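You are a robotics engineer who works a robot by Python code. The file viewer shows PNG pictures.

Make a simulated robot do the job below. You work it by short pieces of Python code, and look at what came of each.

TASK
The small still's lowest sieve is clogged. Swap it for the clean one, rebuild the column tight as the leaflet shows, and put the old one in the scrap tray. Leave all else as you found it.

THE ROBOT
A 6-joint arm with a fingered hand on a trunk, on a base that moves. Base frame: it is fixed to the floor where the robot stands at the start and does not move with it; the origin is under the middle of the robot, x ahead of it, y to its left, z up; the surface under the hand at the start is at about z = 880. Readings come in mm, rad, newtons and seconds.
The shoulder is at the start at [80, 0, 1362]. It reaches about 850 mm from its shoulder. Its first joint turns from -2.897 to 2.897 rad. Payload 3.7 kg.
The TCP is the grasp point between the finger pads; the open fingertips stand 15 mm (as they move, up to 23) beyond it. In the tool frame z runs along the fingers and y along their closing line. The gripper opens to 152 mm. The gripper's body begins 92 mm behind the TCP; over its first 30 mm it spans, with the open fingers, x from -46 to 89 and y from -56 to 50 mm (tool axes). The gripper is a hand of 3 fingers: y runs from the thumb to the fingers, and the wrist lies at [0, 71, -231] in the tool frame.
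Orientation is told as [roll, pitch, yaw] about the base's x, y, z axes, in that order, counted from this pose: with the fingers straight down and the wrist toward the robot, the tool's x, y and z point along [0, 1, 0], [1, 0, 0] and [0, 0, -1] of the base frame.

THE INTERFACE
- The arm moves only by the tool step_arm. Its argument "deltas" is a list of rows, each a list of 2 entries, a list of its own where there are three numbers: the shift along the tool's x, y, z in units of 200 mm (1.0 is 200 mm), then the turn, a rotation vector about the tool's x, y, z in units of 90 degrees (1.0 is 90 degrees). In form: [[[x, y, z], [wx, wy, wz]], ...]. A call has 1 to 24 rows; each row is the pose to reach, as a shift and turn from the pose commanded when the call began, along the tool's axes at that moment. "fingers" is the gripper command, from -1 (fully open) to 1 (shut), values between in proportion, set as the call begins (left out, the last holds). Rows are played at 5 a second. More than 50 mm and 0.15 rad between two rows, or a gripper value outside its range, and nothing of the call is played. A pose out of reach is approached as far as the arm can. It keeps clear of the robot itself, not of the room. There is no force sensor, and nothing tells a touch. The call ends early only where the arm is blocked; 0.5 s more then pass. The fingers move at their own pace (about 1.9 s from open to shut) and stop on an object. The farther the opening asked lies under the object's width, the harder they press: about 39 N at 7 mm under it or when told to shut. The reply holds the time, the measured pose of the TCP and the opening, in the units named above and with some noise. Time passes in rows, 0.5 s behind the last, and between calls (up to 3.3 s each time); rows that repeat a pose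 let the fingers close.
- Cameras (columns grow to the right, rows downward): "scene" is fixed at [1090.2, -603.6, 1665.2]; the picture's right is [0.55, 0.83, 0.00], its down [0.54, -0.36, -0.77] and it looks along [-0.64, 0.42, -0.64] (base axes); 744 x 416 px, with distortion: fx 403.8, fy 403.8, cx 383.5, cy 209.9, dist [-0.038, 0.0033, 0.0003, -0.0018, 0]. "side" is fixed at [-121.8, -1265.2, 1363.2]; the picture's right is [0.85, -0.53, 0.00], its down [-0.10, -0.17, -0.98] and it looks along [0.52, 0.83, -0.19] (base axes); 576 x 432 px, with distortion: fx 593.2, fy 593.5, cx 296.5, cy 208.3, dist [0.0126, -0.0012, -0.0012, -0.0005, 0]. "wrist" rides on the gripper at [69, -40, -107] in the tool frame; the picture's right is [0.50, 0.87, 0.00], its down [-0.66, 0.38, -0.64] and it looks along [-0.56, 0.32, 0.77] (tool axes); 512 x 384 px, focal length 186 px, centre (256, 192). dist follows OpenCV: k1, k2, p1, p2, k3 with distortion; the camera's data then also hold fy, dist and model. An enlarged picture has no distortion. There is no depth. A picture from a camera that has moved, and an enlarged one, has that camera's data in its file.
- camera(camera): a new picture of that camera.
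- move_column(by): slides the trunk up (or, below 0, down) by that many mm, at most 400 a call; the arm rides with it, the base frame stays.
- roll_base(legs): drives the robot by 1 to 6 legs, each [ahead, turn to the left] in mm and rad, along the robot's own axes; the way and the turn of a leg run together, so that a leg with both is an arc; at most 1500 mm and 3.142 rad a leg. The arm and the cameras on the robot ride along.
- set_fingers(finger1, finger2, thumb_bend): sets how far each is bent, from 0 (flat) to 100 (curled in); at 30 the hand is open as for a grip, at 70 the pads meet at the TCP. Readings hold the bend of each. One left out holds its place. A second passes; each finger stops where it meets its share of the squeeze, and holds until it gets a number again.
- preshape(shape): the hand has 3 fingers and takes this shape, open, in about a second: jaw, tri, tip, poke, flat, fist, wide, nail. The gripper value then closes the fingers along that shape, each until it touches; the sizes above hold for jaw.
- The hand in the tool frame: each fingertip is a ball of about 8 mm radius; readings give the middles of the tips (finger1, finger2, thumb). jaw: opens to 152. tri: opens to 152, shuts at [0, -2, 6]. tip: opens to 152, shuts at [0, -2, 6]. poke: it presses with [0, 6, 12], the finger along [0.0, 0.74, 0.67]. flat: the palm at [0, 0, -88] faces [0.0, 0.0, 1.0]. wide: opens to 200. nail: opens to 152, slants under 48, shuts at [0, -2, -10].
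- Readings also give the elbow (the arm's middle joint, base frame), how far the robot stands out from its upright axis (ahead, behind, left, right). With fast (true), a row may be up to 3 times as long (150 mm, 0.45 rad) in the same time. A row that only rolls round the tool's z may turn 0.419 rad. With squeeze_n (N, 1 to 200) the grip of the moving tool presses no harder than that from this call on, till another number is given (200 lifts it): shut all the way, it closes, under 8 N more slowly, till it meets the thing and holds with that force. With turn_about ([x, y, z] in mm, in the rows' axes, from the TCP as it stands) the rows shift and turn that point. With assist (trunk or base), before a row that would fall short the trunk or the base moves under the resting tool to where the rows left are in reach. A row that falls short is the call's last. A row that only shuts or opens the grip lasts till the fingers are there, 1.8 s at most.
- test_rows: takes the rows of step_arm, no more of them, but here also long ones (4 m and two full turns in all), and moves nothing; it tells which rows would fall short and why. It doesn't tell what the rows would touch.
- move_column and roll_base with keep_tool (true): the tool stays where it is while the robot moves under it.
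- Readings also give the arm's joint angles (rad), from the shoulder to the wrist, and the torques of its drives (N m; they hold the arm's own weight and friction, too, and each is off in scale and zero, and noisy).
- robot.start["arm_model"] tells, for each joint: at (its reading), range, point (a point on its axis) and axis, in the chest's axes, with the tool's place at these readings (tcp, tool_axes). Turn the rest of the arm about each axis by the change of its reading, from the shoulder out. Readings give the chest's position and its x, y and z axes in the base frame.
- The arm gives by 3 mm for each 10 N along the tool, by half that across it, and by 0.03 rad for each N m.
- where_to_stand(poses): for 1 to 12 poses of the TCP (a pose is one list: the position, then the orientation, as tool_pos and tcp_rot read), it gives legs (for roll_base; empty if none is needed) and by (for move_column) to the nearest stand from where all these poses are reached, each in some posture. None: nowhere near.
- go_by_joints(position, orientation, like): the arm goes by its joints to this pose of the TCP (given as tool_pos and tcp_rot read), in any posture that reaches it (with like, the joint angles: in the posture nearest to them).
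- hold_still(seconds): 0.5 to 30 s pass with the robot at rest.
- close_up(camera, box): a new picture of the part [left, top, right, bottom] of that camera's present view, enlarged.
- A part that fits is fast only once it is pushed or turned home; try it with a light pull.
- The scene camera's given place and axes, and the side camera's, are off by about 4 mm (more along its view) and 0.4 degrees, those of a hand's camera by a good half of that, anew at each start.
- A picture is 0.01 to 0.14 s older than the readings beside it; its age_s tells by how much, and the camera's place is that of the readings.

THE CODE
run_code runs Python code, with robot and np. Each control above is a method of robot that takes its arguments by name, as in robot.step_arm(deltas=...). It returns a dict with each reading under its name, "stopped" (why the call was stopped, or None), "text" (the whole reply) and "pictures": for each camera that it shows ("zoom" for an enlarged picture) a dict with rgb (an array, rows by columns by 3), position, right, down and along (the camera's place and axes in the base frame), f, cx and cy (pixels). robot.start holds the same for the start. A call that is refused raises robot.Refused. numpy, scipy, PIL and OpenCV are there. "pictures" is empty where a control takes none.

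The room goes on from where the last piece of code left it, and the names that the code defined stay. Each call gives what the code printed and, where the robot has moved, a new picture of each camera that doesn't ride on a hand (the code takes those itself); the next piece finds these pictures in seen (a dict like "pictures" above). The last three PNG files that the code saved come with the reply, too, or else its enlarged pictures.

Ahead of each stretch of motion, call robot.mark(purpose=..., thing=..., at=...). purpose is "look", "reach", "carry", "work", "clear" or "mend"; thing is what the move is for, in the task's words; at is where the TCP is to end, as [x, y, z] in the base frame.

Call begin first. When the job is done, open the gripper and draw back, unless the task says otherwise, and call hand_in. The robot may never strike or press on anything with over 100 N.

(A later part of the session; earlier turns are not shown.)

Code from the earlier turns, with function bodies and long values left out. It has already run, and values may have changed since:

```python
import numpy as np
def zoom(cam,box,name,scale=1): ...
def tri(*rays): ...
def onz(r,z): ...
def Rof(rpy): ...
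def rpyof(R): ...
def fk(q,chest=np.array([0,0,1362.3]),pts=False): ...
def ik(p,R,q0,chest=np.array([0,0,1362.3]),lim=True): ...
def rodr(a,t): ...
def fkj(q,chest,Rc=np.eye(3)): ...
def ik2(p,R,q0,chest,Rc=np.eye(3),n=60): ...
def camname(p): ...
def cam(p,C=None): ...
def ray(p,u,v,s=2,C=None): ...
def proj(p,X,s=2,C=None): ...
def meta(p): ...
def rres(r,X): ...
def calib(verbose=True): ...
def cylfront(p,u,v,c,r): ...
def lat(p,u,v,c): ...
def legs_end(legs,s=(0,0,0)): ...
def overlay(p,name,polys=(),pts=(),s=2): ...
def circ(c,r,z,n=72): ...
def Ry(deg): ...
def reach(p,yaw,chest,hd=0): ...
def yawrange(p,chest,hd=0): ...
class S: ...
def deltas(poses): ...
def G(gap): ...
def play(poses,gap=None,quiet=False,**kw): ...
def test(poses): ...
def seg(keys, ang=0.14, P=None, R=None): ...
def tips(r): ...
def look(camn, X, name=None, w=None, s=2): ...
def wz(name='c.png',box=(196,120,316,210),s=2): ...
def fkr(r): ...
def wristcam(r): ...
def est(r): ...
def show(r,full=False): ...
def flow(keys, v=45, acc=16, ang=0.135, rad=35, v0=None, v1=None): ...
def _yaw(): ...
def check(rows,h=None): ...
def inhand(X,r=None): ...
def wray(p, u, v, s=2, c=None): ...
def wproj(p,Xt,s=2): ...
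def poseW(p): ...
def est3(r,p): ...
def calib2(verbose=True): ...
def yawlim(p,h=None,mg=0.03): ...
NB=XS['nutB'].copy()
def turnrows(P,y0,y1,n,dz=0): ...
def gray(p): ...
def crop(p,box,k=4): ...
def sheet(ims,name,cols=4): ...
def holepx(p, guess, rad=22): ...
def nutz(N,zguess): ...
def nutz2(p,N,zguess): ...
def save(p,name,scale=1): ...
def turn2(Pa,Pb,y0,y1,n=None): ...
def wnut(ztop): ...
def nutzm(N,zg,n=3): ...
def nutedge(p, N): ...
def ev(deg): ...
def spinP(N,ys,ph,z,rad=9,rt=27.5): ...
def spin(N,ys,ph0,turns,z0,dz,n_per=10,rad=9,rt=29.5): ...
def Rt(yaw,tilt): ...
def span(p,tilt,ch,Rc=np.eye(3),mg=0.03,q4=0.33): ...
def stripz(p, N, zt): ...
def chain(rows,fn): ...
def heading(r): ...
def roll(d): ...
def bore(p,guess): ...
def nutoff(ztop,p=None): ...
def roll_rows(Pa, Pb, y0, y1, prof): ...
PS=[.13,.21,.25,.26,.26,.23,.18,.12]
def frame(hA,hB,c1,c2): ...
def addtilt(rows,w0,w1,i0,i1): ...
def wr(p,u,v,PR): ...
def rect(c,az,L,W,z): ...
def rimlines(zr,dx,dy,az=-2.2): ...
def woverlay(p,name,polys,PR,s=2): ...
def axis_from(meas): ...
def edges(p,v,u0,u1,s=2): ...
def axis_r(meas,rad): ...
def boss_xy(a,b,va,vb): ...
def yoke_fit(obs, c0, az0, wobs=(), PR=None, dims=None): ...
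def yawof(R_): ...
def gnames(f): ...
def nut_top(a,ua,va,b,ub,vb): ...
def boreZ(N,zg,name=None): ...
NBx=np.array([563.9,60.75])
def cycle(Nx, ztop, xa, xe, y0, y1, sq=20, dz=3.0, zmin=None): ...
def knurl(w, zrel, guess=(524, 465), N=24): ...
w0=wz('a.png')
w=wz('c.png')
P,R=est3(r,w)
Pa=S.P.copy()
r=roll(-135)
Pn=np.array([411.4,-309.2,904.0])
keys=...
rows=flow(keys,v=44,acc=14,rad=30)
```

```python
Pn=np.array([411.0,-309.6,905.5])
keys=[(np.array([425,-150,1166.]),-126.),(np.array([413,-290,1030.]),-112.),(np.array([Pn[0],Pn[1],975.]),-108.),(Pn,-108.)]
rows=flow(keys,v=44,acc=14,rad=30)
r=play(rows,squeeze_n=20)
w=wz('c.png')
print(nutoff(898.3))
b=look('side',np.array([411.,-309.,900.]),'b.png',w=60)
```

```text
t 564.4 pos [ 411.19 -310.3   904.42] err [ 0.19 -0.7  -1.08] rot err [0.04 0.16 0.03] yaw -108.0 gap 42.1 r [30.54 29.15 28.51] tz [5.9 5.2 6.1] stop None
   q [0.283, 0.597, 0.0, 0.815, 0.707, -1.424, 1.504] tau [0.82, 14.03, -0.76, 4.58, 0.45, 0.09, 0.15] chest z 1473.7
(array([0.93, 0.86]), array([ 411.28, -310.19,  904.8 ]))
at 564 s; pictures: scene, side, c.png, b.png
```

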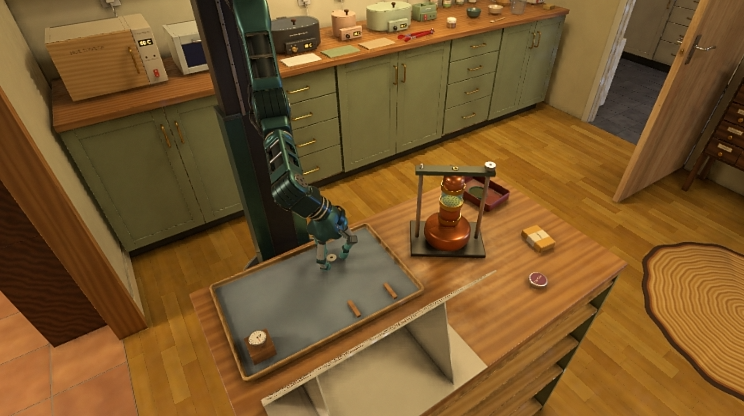

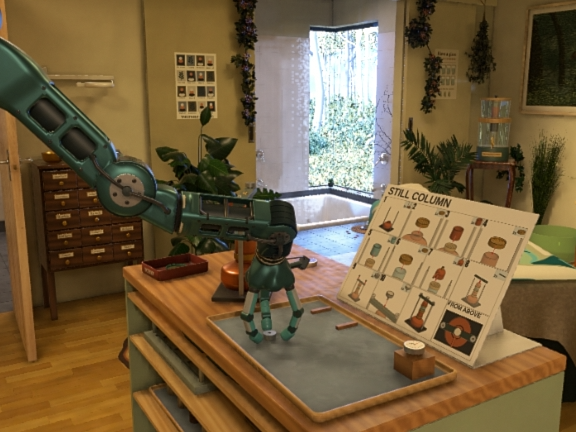

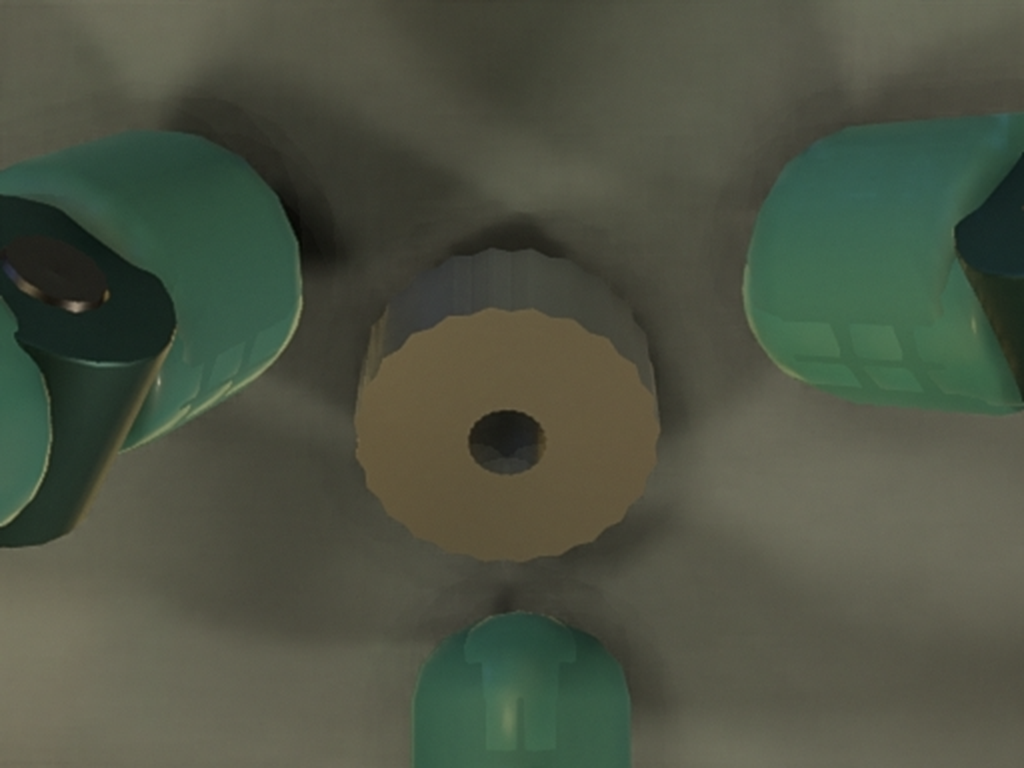

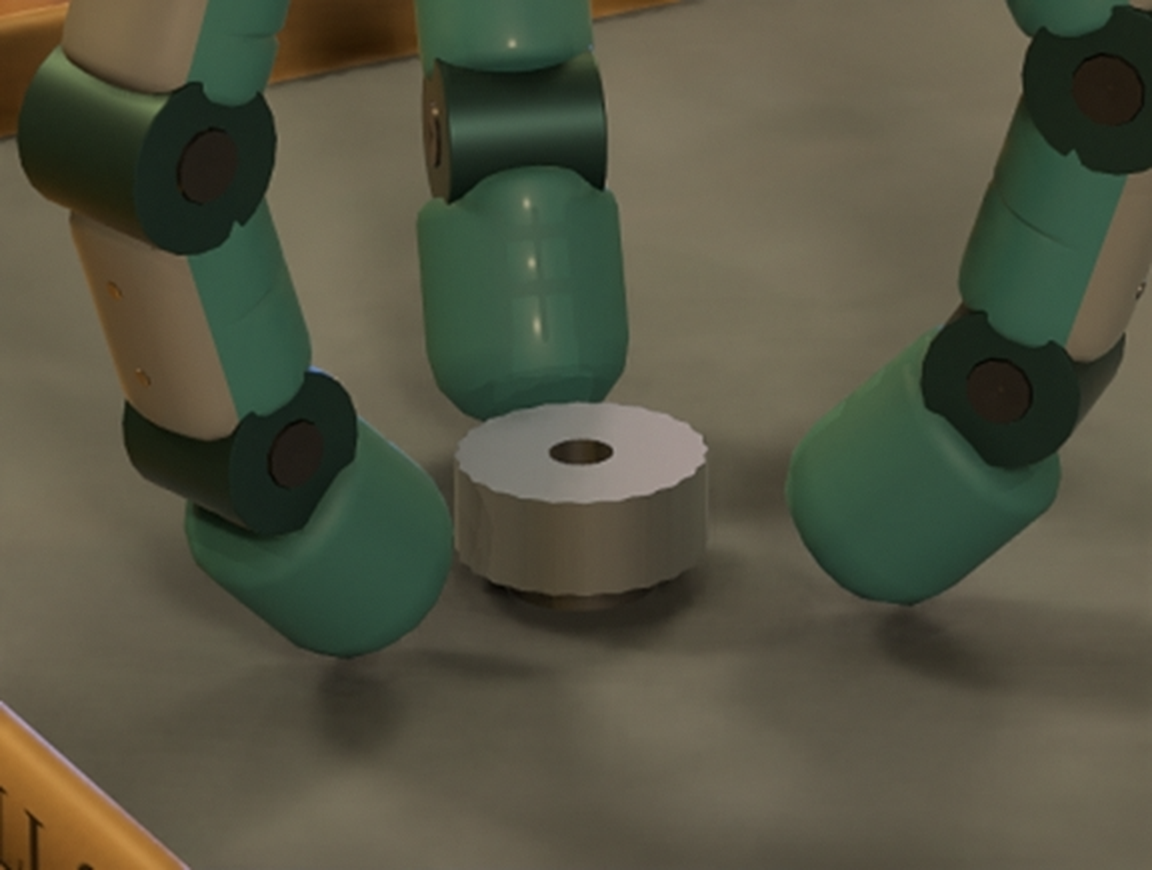

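```python
r=play([(S.P+np.array([0.7,0.7,-2.4]),S.R)],gap=31,squeeze_n=20)
r=play([(S.P,S.R)],gap=0,squeeze_n=20)
w=wz('c.png')
print(nutoff(898.3))
b=look('side',np.array([411.,-309.,900.]),'b.png',w=60)
```

```text
t 565.1 pos [ 412.34 -309.95  902.95] err [ 0.64 -1.05 -0.15] rot err [ 0.06  0.22 -0.06] yaw -108.1 gap 30.9 r [21.7  22.08 21.31] tz [5.7 5.1 4.7] stop None
   q [0.281, 0.604, 0.0, 0.792, 0.709, -1.41, 1.496] tau [1.1, 14.09, -0.47, 4.98, 0.44, -0.16, 0.21] chest z 1473.7
t 566.3 pos [ 412.08 -309.91  902.81] err [ 0.38 -1.01 -0.29] rot err [ 0.08  0.26 -0.03] yaw -108.0 gap 21.0 r [17.84 18.3  17.7 ] tz [6.3 6.4 5.5] stop None
   q [0.281, 0.604, 0.0, 0.792, 0.709, -1.412, 1.496] tau [1.06, 14.17, -0.27, 4.62, 0.33, -0.05, 0.2] chest z 1473.6
(array([-0.58, -0.4 ]), array([ 412.08, -309.36,  902.78]))
at 566 s; pictures: scene, side, c.png, b.png
```

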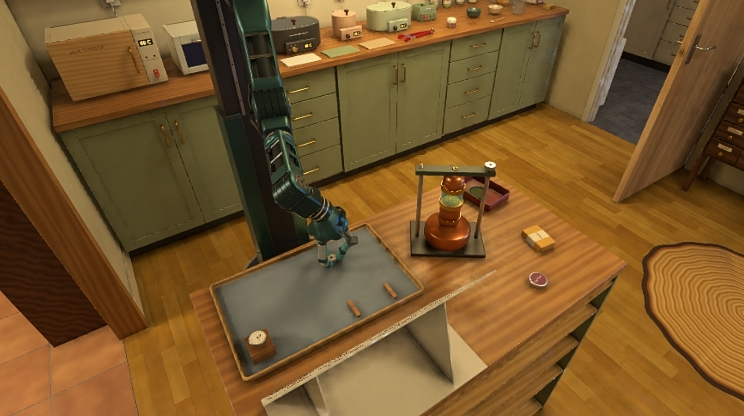

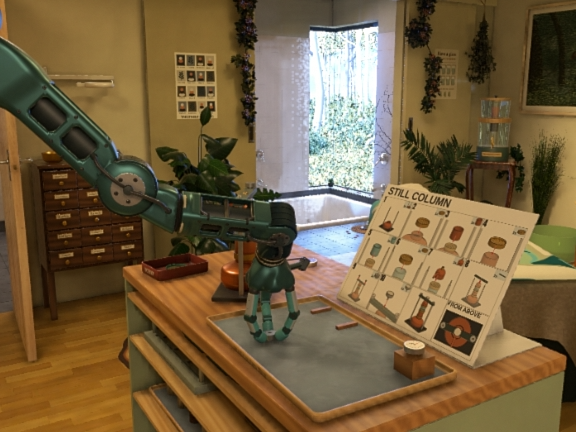

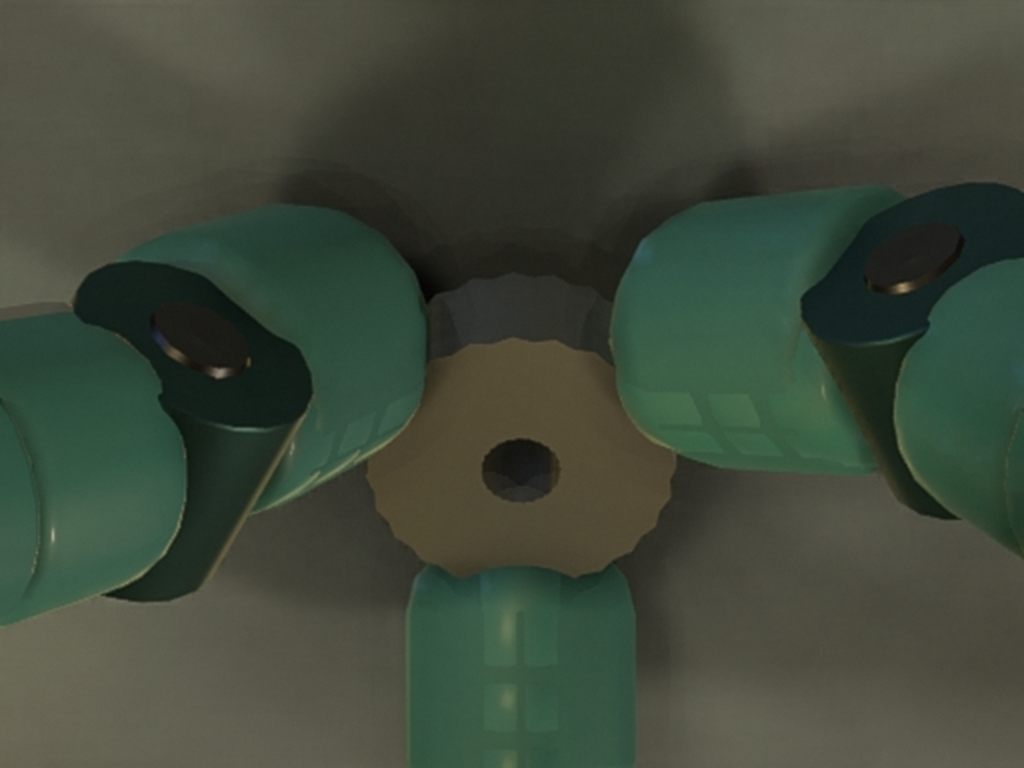

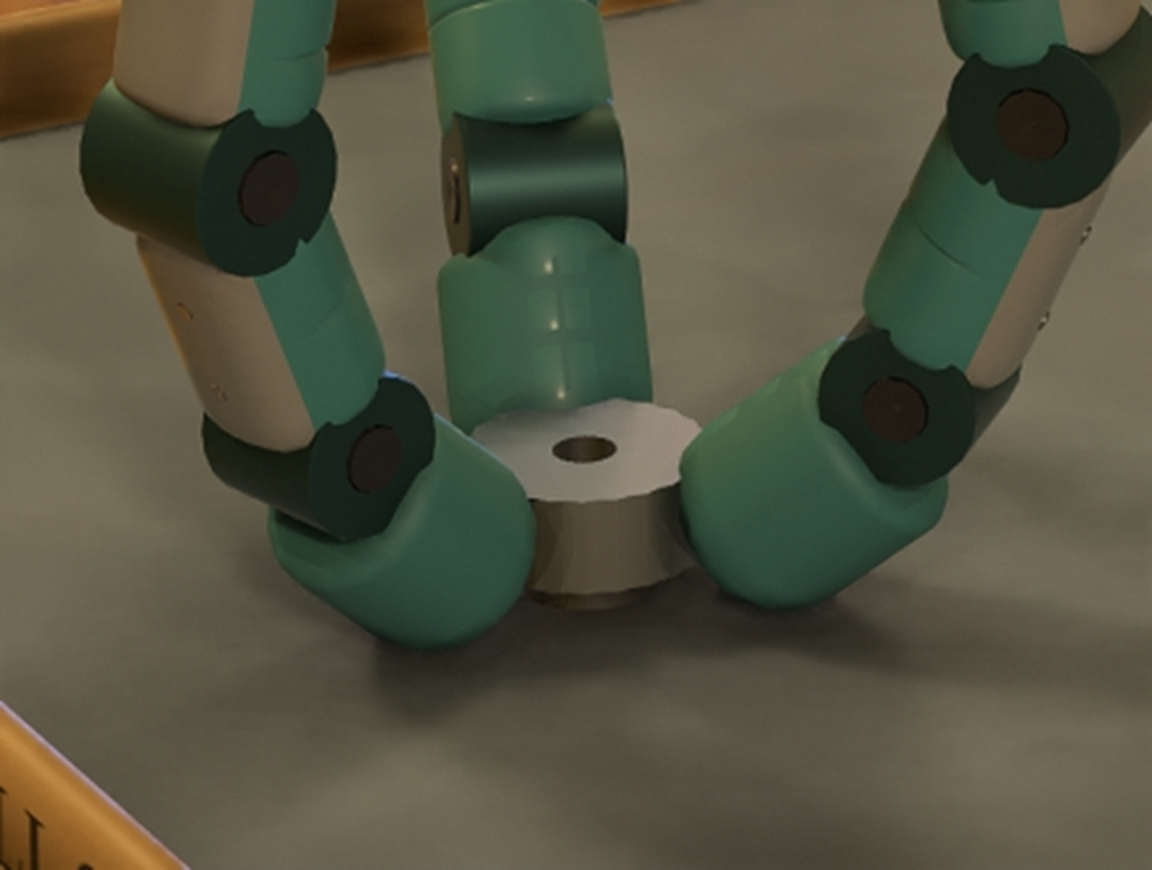

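```python
Pa=S.P.copy()
Pt=np.array([467.6,-71.6,1154.0])
print([ (z,yawlim(np.array([467.6,-72,z]))) for z in (1139,1143,1150,1155,1170)])
keys=[(Pa+[0,0,50],-108.),(np.array([430,-250,1060.]),-100.),(np.array([458,-150,1165.]),-84.),(np.array([Pt[0],Pt[1]-4,1174.]),-66.),(Pt,-60.)]
rows=flow(keys,v=44,acc=14,rad=20)
print(len(rows)); ok=check(rows)
for p,R_ in rows: print(np.round(p,1), yawof(R_))
if ok:
    robot.mark(purpose="carry",thing="second knurled nut",at=[468.1,-72.6,1143.])
    r=play(rows)
    w=wz('c.png')
    P,R=est3(r,w); print(P)
    a=look('scene',np.array([468.1,-72.6,1137.]),'a.png',w=40)
    b=look('side',np.array([468.1,-72.6,1137.]),'b.png',w=40)
```

```text
[(1139, (-151, -51)), (1143, (-149, -49)), (1150, (-149, -59)), (1155, (-149, -61)), (1170, (-149, -67))]
14
rows 14 bad [10] margin 0.0 q end [-0.19  1.1   0.    0.74  0.73 -1.98  1.5 ]
[ 411.7 -308.9  911. ] -108.0
[ 411.7 -308.9  932.2] -108.0
[ 413.9 -301.8  965.5] -107.0
[ 420.  -282.1 1001.7] -104.4
[ 426.2 -262.3 1037.7] -101.7
[ 433.1 -239.1 1071.4] -98.2
[ 440.9 -210.9 1101. ] -93.7
[ 448.8 -182.7 1130.6] -89.2
[ 456.7 -153.5 1159.1] -84.4
[ 461.7 -121.4 1168.5] -77.1
[ 465.6  -91.4 1171.9] -69.8
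[ 467.4  -75.4 1166.9] -64.2
[ 467.6  -72.2 1157.1] -60.9
[ 467.6  -71.6 1154. ] -60.0
at 566 s; pictures: none, as the robot has not moved
```

```python
keys=[(Pa+[0,0,50],-108.),(np.array([430,-250,1060.]),-102.),(np.array([460,-150,1163.]),-90.),(np.array([Pt[0],Pt[1]-4,1171.]),-72.),(Pt,-62.)]
rows=flow(keys,v=44,acc=14,rad=20)
print(len(rows)); ok=check(rows)
for p,R_ in rows[-7:]: print(np.round(p,1), yawof(R_))
if ok:
    robot.mark(purpose="carry",thing="second knurled nut",at=[468.1,-72.6,1143.])
    r=play(rows)
    w=wz('c.png')
    P,R=est3(r,w); print(P)
    a=look('scene',np.array([468.1,-72.6,1137.]),'a.png',w=40)
    b=look('side',np.array([468.1,-72.6,1137.]),'b.png',w=40)
```

```text
14
rows 14 bad [] margin 0.038 q end [-0.19  1.08  0.    0.77  0.73 -1.97  1.54]
[ 452.9 -173.7 1138.6] -92.8
[ 460.8 -140.3 1163.1] -87.5
[ 464.3 -108.2 1167.5] -79.9
[ 467.   -81.1 1168.3] -72.2
[ 467.6  -73.4 1161.4] -66.4
[ 467.6  -72.  1155.7] -63.0
[ 467.6  -71.6 1154. ] -62.0
t 569.5 pos [ 470.24  -71.59 1152.05] err [ 2.64  0.01 -1.95] rot err [ 0.07  0.18 -0.06] yaw -62.1 gap 21.4 r [18.17 18.3  17.7 ] tz [5.7 6.4 5.5] stop None
   q [-0.19, 1.098, 0.0, 0.73, 0.728, -1.951, 1.524] tau [0.07, 18.12, -0.01, 5.44, 0.41, -0.02, 0.13] chest z 1473.7
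[ 470.22  -71.45 1152.12]
at 569 s; pictures: scene, side, c.png, a.png, b.png
```

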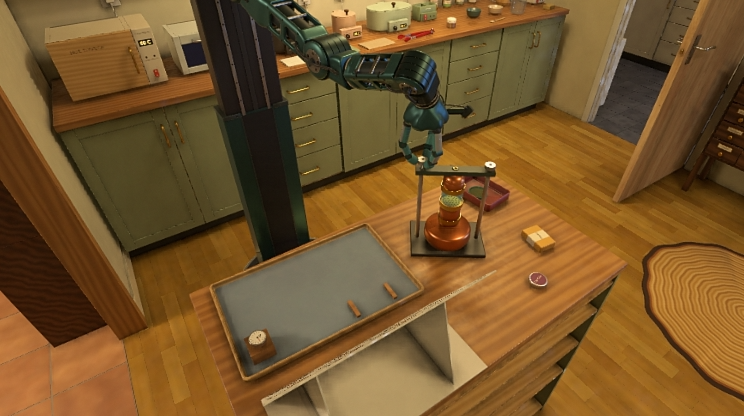

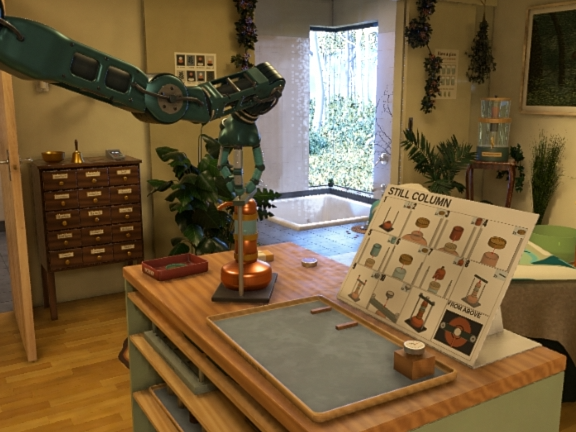

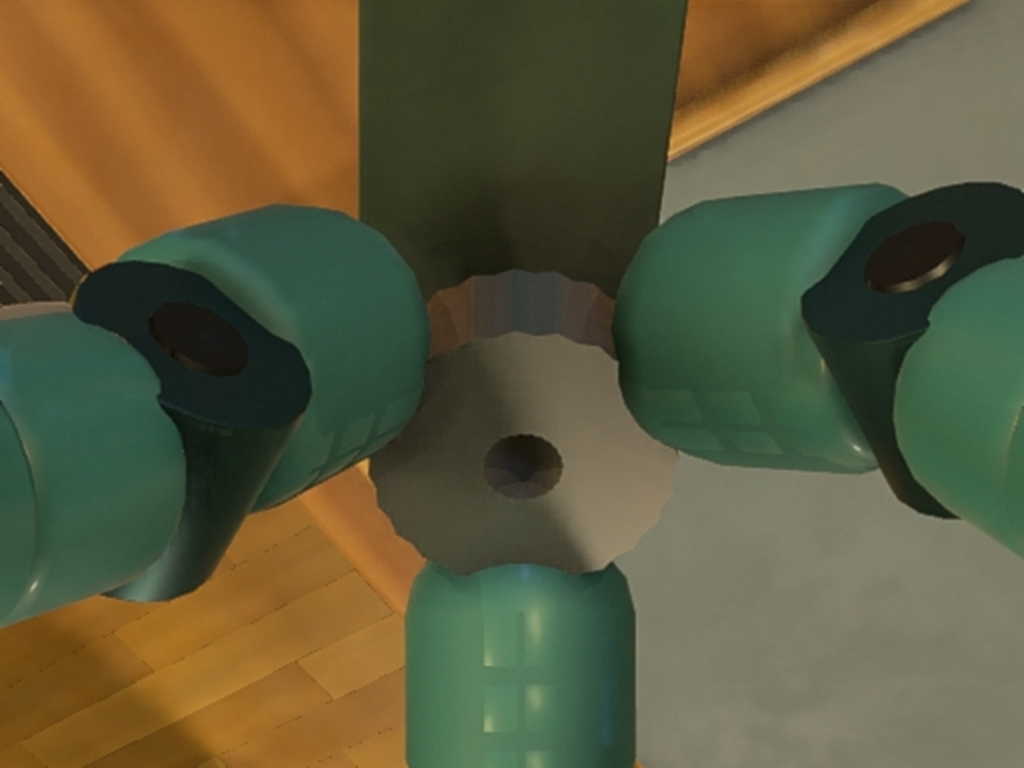

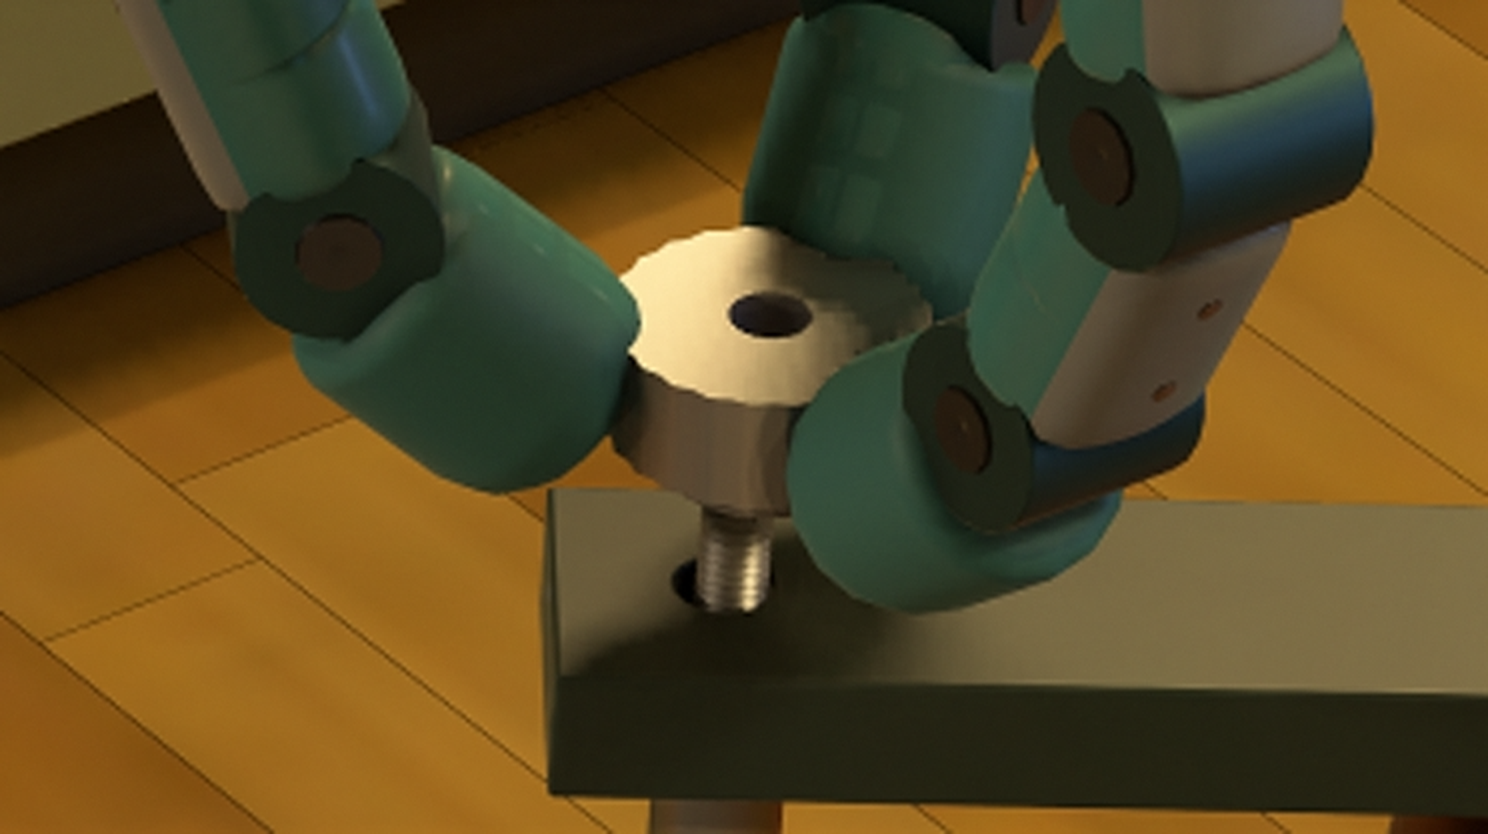

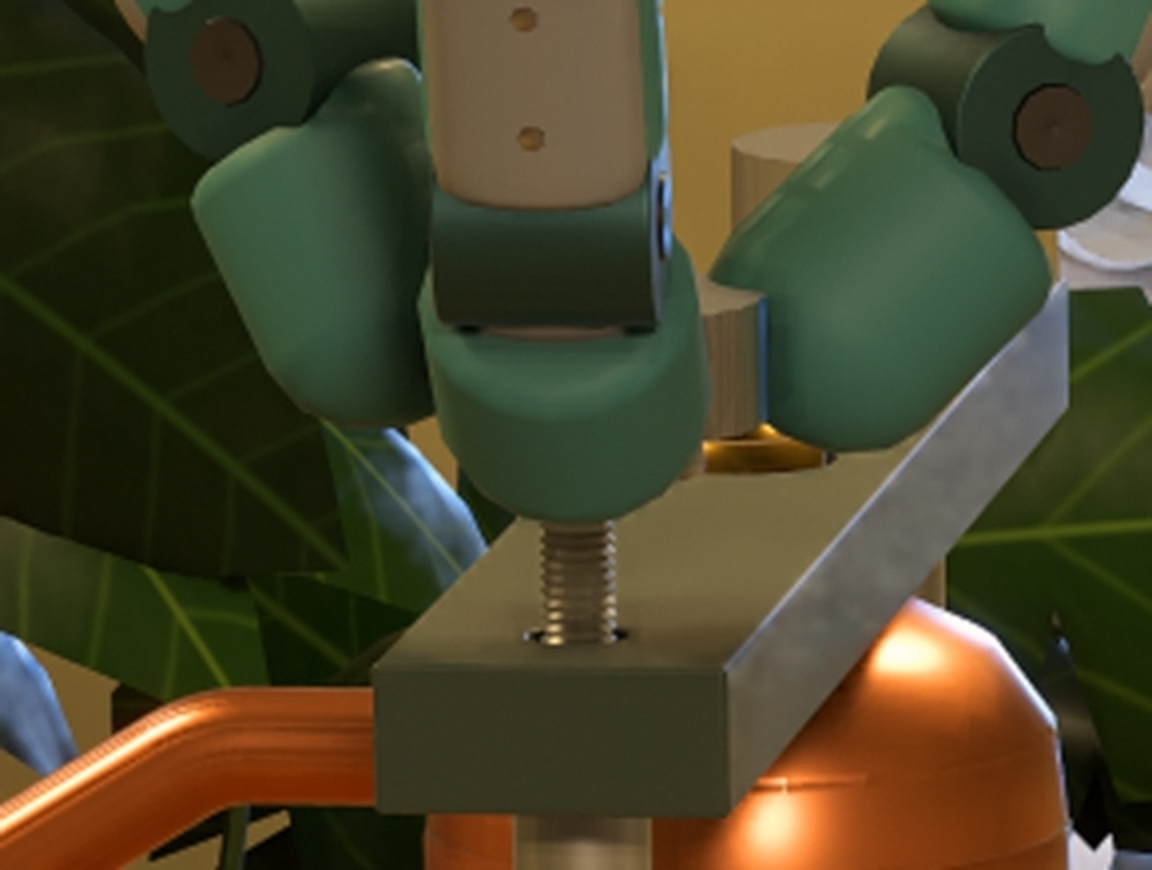

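```python
def nut_top2(a,ua,va,b,ub,vb,rad):
    o,d=ray(b,ub,vb); n=np.array([d[1],-d[0]]); n/=np.linalg.norm(n)
    oa,da=ray(a,ua,va); t=(n@(o[:2]-oa[:2])-rad)/(n@da[:2]); return oa+t*da
sA,e=axis_r([(b,541,580,-1),(b,616,580,1),(a,699,560,-1),(a,771,560,1)],2.9); print('stud',sA,e)
X=nut_top2(a,771,315,b,766.5,370,13.0); print(X, sA-X[:2])
print('wrist',P+R@onz(wray(w,523,466),4.3))
```

```text
stud [468.21 -72.51] [ 0.04 -0.04 -0.    0.  ]
[ 470.46  -72.48 1147.9 ] [-2.25 -0.03]
wrist [ 470.56  -72.33 1147.82]
at 569 s; pictures: none, as the robot has not moved
```

```python
P0_=S.P.copy()
r=play([(P0_+np.array([-2.3,0.0,-0.9]),S.R)])
a=look('scene',np.array([468.1,-72.6,1137.]),'a.png',w=40)
b=look('side',np.array([468.1,-72.6,1137.]),'b.png',w=40)
```

```text
t 569.9 pos [ 468.11  -70.98 1150.98] err [ 2.81  0.62 -2.12] rot err [ 0.09  0.29 -0.19] yaw -62.2 gap 21.4 r [17.92 18.3  17.7 ] tz [6.  6.4 5.5] stop None
   q [-0.192, 1.084, 0.0, 0.757, 0.733, -1.96, 1.538] tau [0.87, 18.52, 0.35, 4.87, 0.37, -0.11, 0.19] chest z 1473.6
at 570 s; pictures: scene, side, a.png, b.png
```

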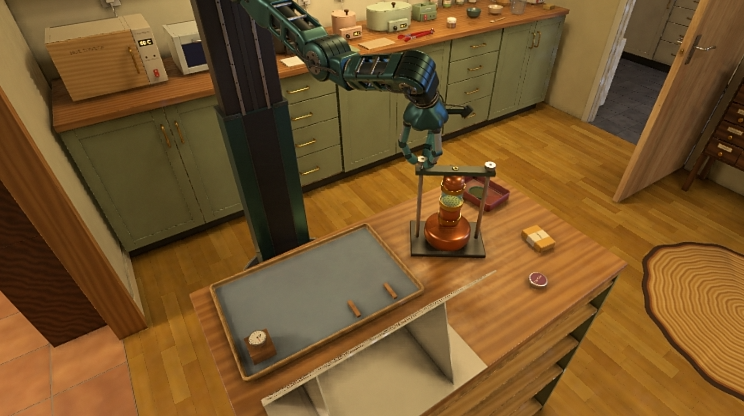

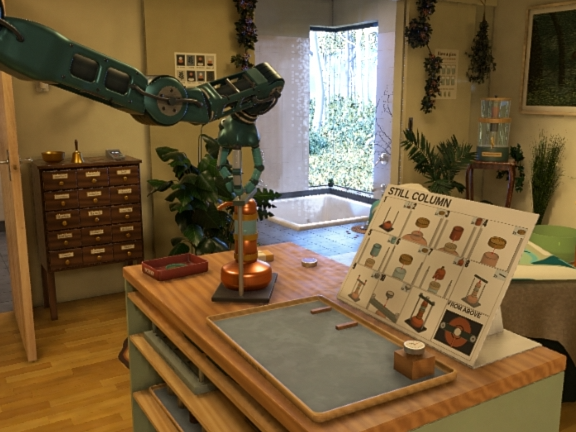

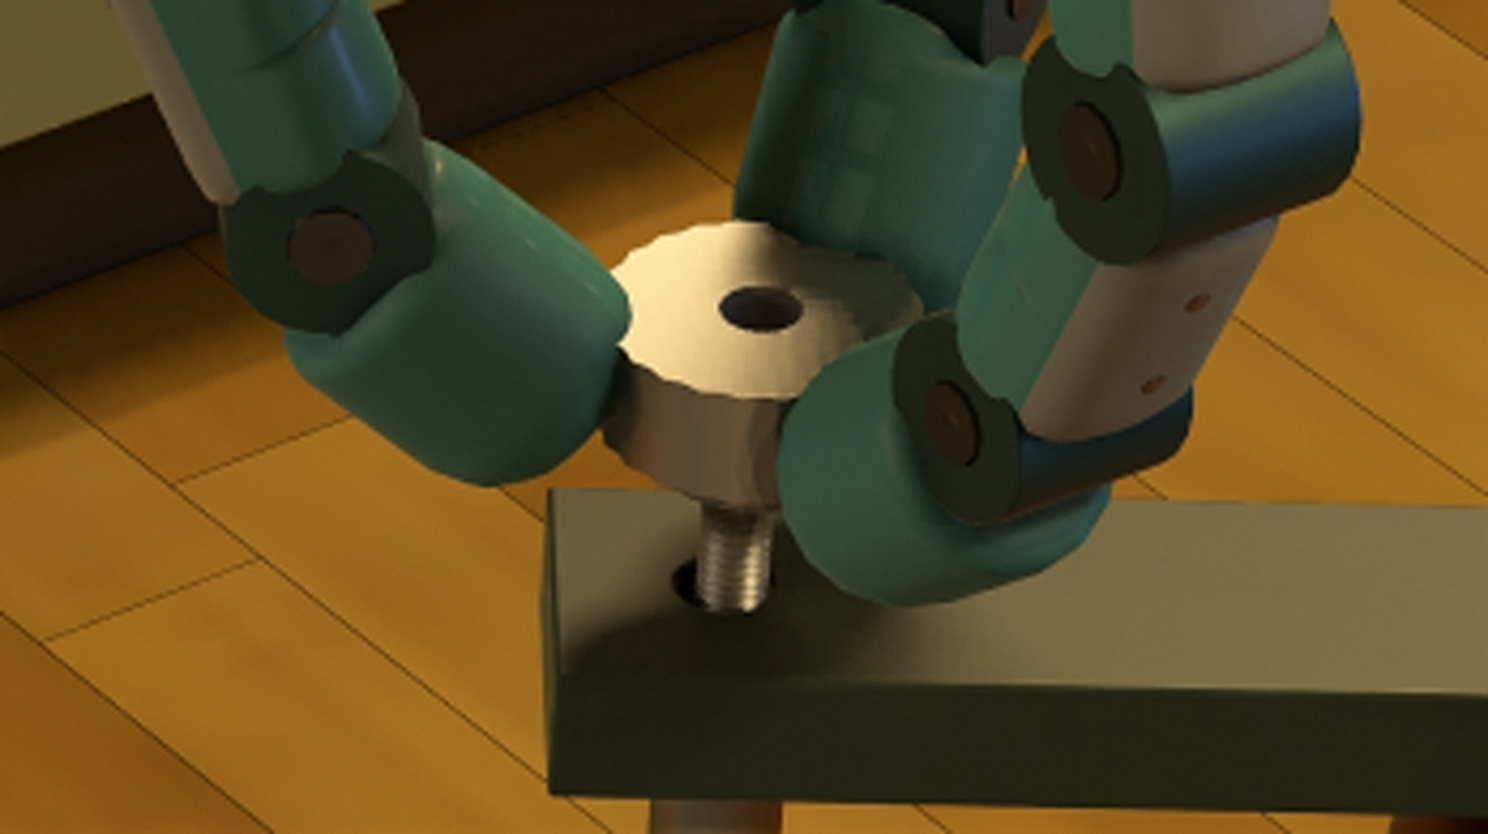

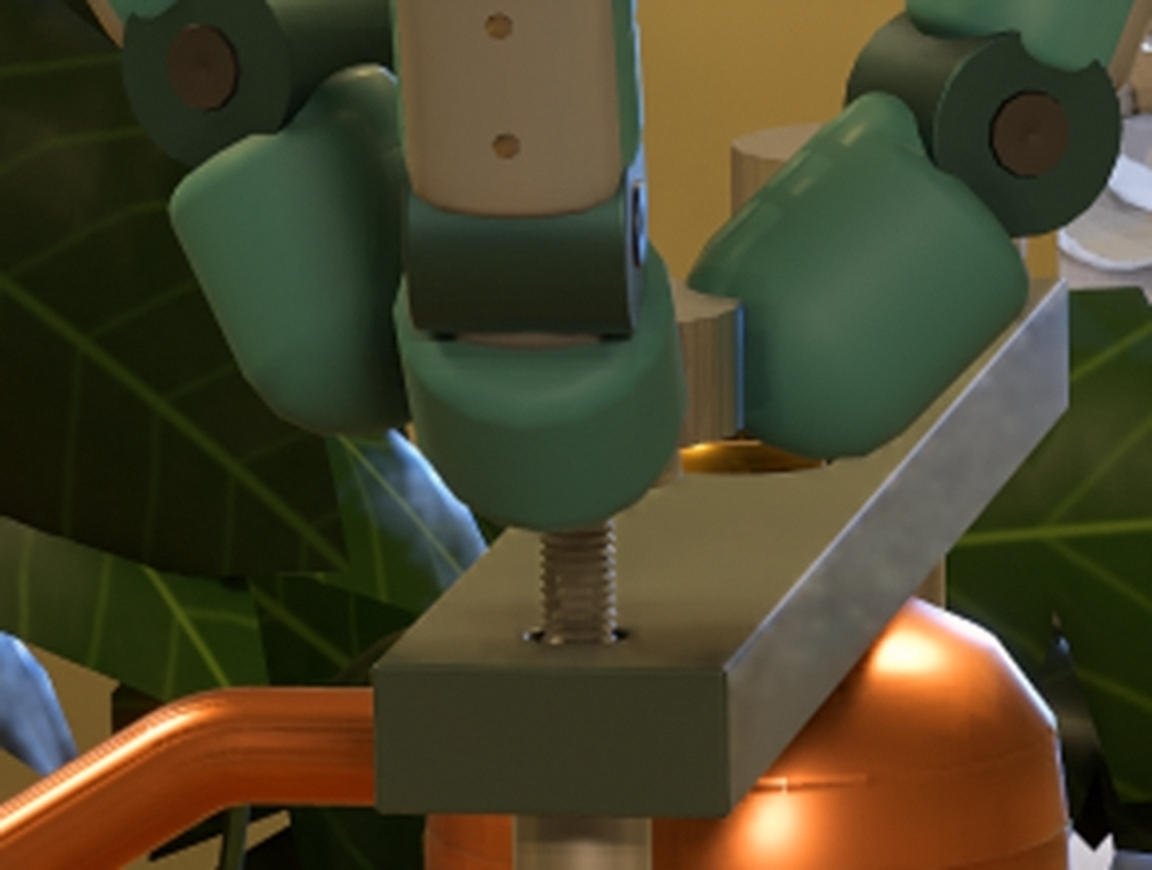

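```python
X=nut_top2(a,761,309,b,743,375,13.0); off=sA-X[:2]; print(X,off)
if np.linalg.norm(off)<0.7:
    P0_=S.P.copy(); d=np.r_[off*0.7,0]
    dz=X[2]-1139.0+0.8
    r=play([(P0_+d+[0,0,-z],S.R) for z in (1.5,4,7,dz)])
    a=look('scene',np.array([468.1,-72.6,1137.]),'a.png',w=40)
    b=look('side',np.array([468.1,-72.6,1137.]),'b.png',w=40)
    w=wz('c.png')
    NAx=sA.copy(); print(boreZ(NAx,1139.))
```

```text
[ 468.63  -72.01 1147.33] [-0.42 -0.5 ]
t 571.2 pos [ 467.46  -72.13 1142.35] err [ 2.45 -0.18 -1.62] rot err [ 0.02  0.21 -0.25] yaw -62.2 gap 21.4 r [18.26 18.3  18.32] tz [5.6 6.4 5.3] stop None
   q [-0.19, 1.073, 0.0, 0.747, 0.726, -1.944, 1.522] tau [0.77, 18.43, -0.84, 4.47, 0.31, -0.24, 0.19] chest z 1473.7
(np.float64(1138.97), 0.01, 651)
at 571 s; pictures: scene, side, a.png, b.png, c.png
```

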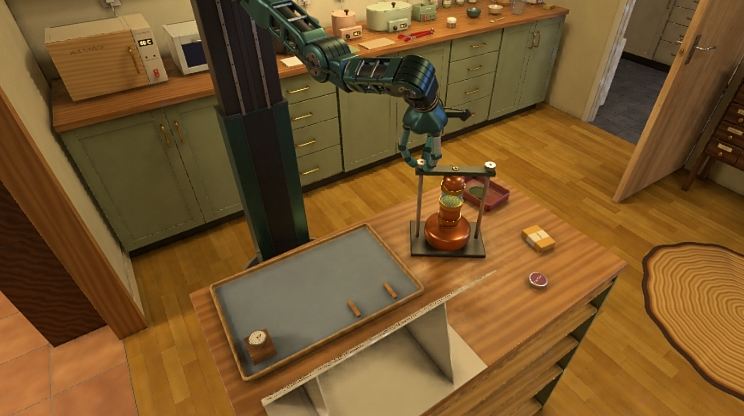

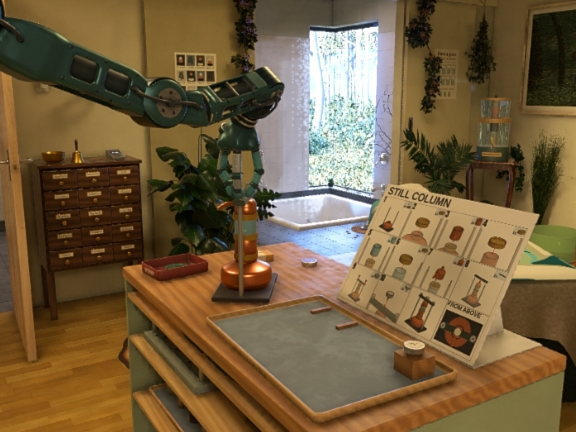

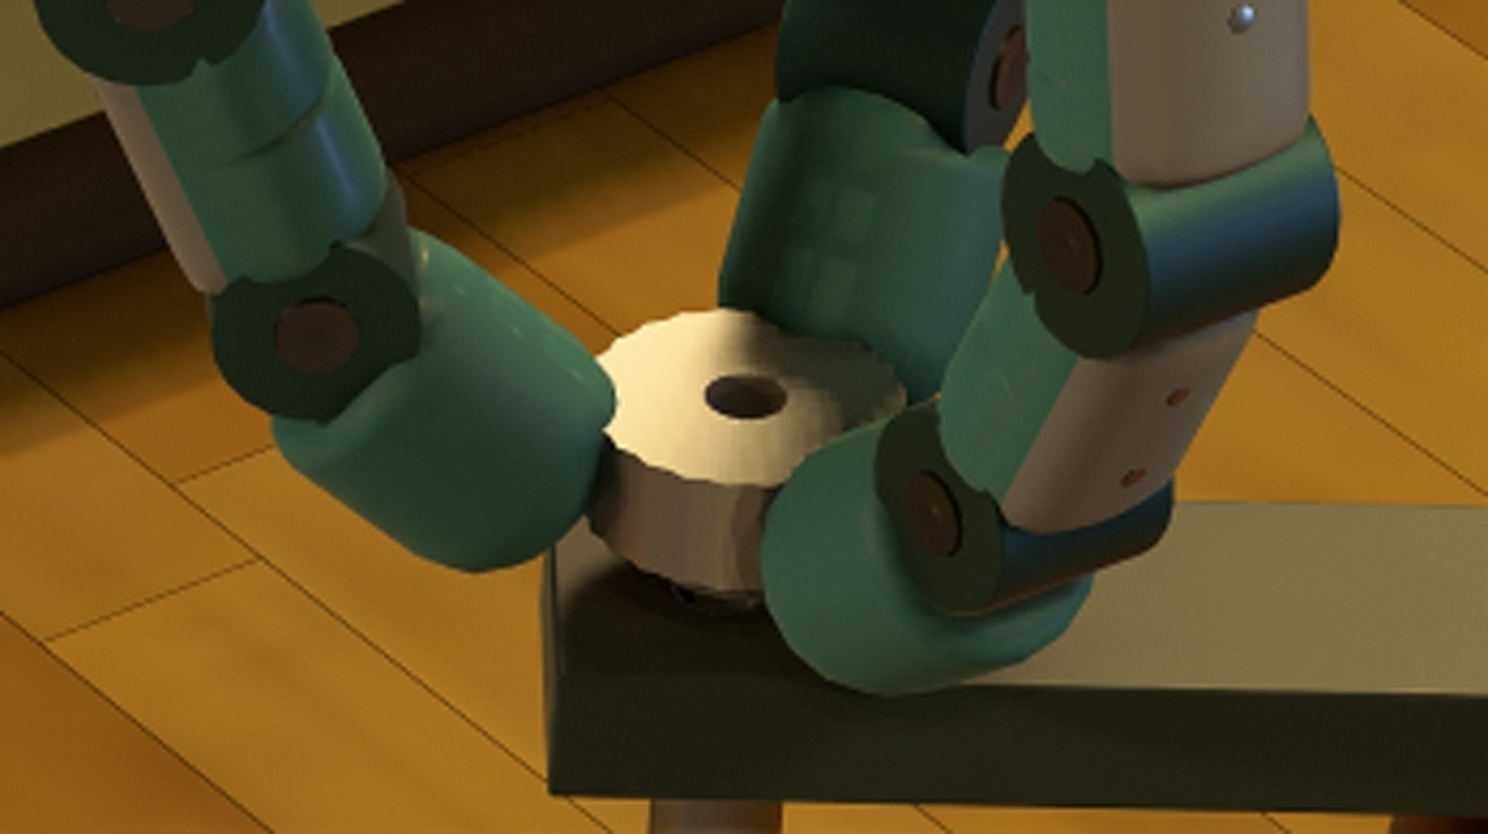

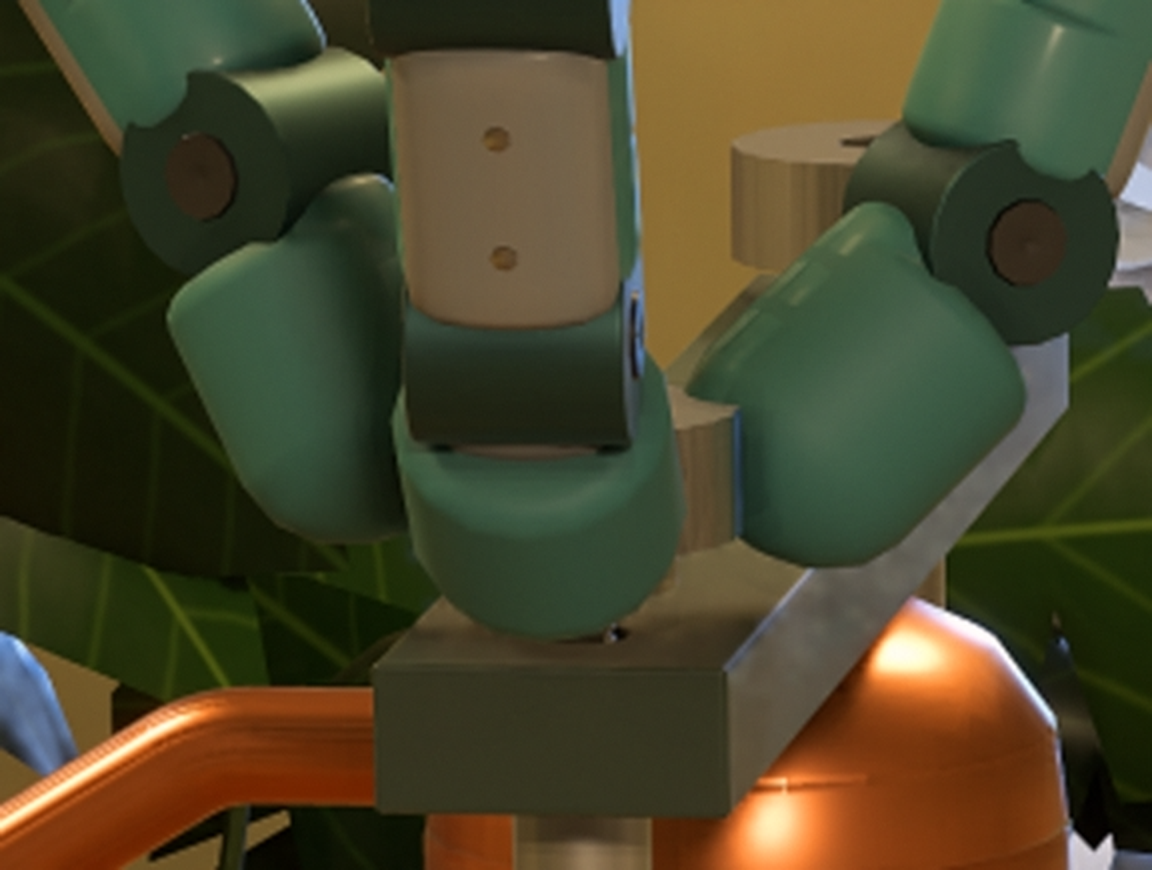

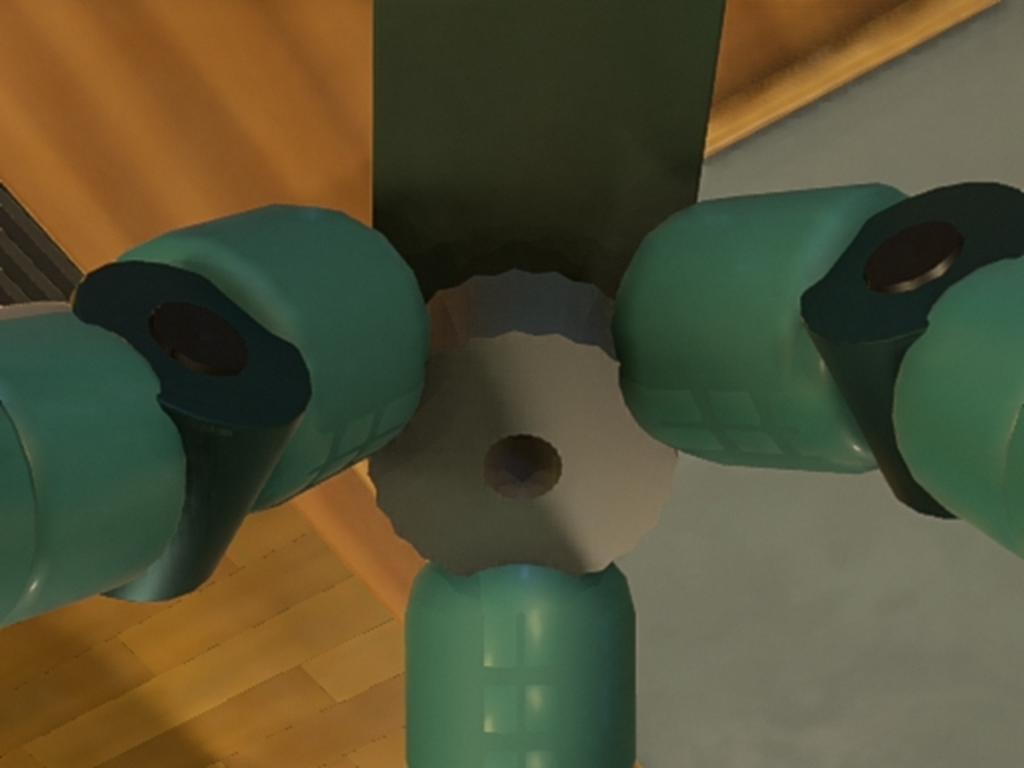

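```python
robot.mark(purpose="work",thing="second knurled nut",at=[468.1,-72.6,1139.5])
Pa=S.P.copy(); print(Pa)
rows=roll_rows(Pa,np.array([465.3,-72.2,Pa[2]-1.0]),-62,-149,PS); ok=check(rows)
print(check(roll_rows(np.array([465.3,-72.2,1143.]),np.array([465.3,-72.2,1143.]),-149,-55,[0.13,0.3,0.38,0.38,0.3,0.13])))
if ok:
    r=play(rows)
    zA=[boreZ(NAx,1138.8,'a.png')]; print(zA)
    b=look('side',np.array([468.1,-72.6,1137.]),'b.png',w=40)
```

```text
[ 465.01  -71.95 1143.97]
rows 8 bad [] margin 0.06 q end [-0.28  0.75  0.    1.44  0.16 -1.51  2.94]
rows 6 bad [] margin 0.02 q end [-0.2   1.11  0.    0.67  0.7  -1.99  1.39]
True
t 573.4 pos [ 467.67  -71.81 1142.61] err [ 2.37  0.39 -0.36] rot err [ 0.14  0.26 -0.1 ] yaw -149.1 gap 21.3 r [17.15 18.41 18.32] tz [5.7 5.3 5.3] stop None
   q [-0.279, 0.759, 0.0, 1.429, 0.162, -1.508, 2.941] tau [0.71, 15.23, -0.23, 5.11, -0.15, 0.02, 0.24] chest z 1474.4
[(np.float64(1138.75), 0.09, 708)]
at 573 s; pictures: scene, side, a.png, b.png
```

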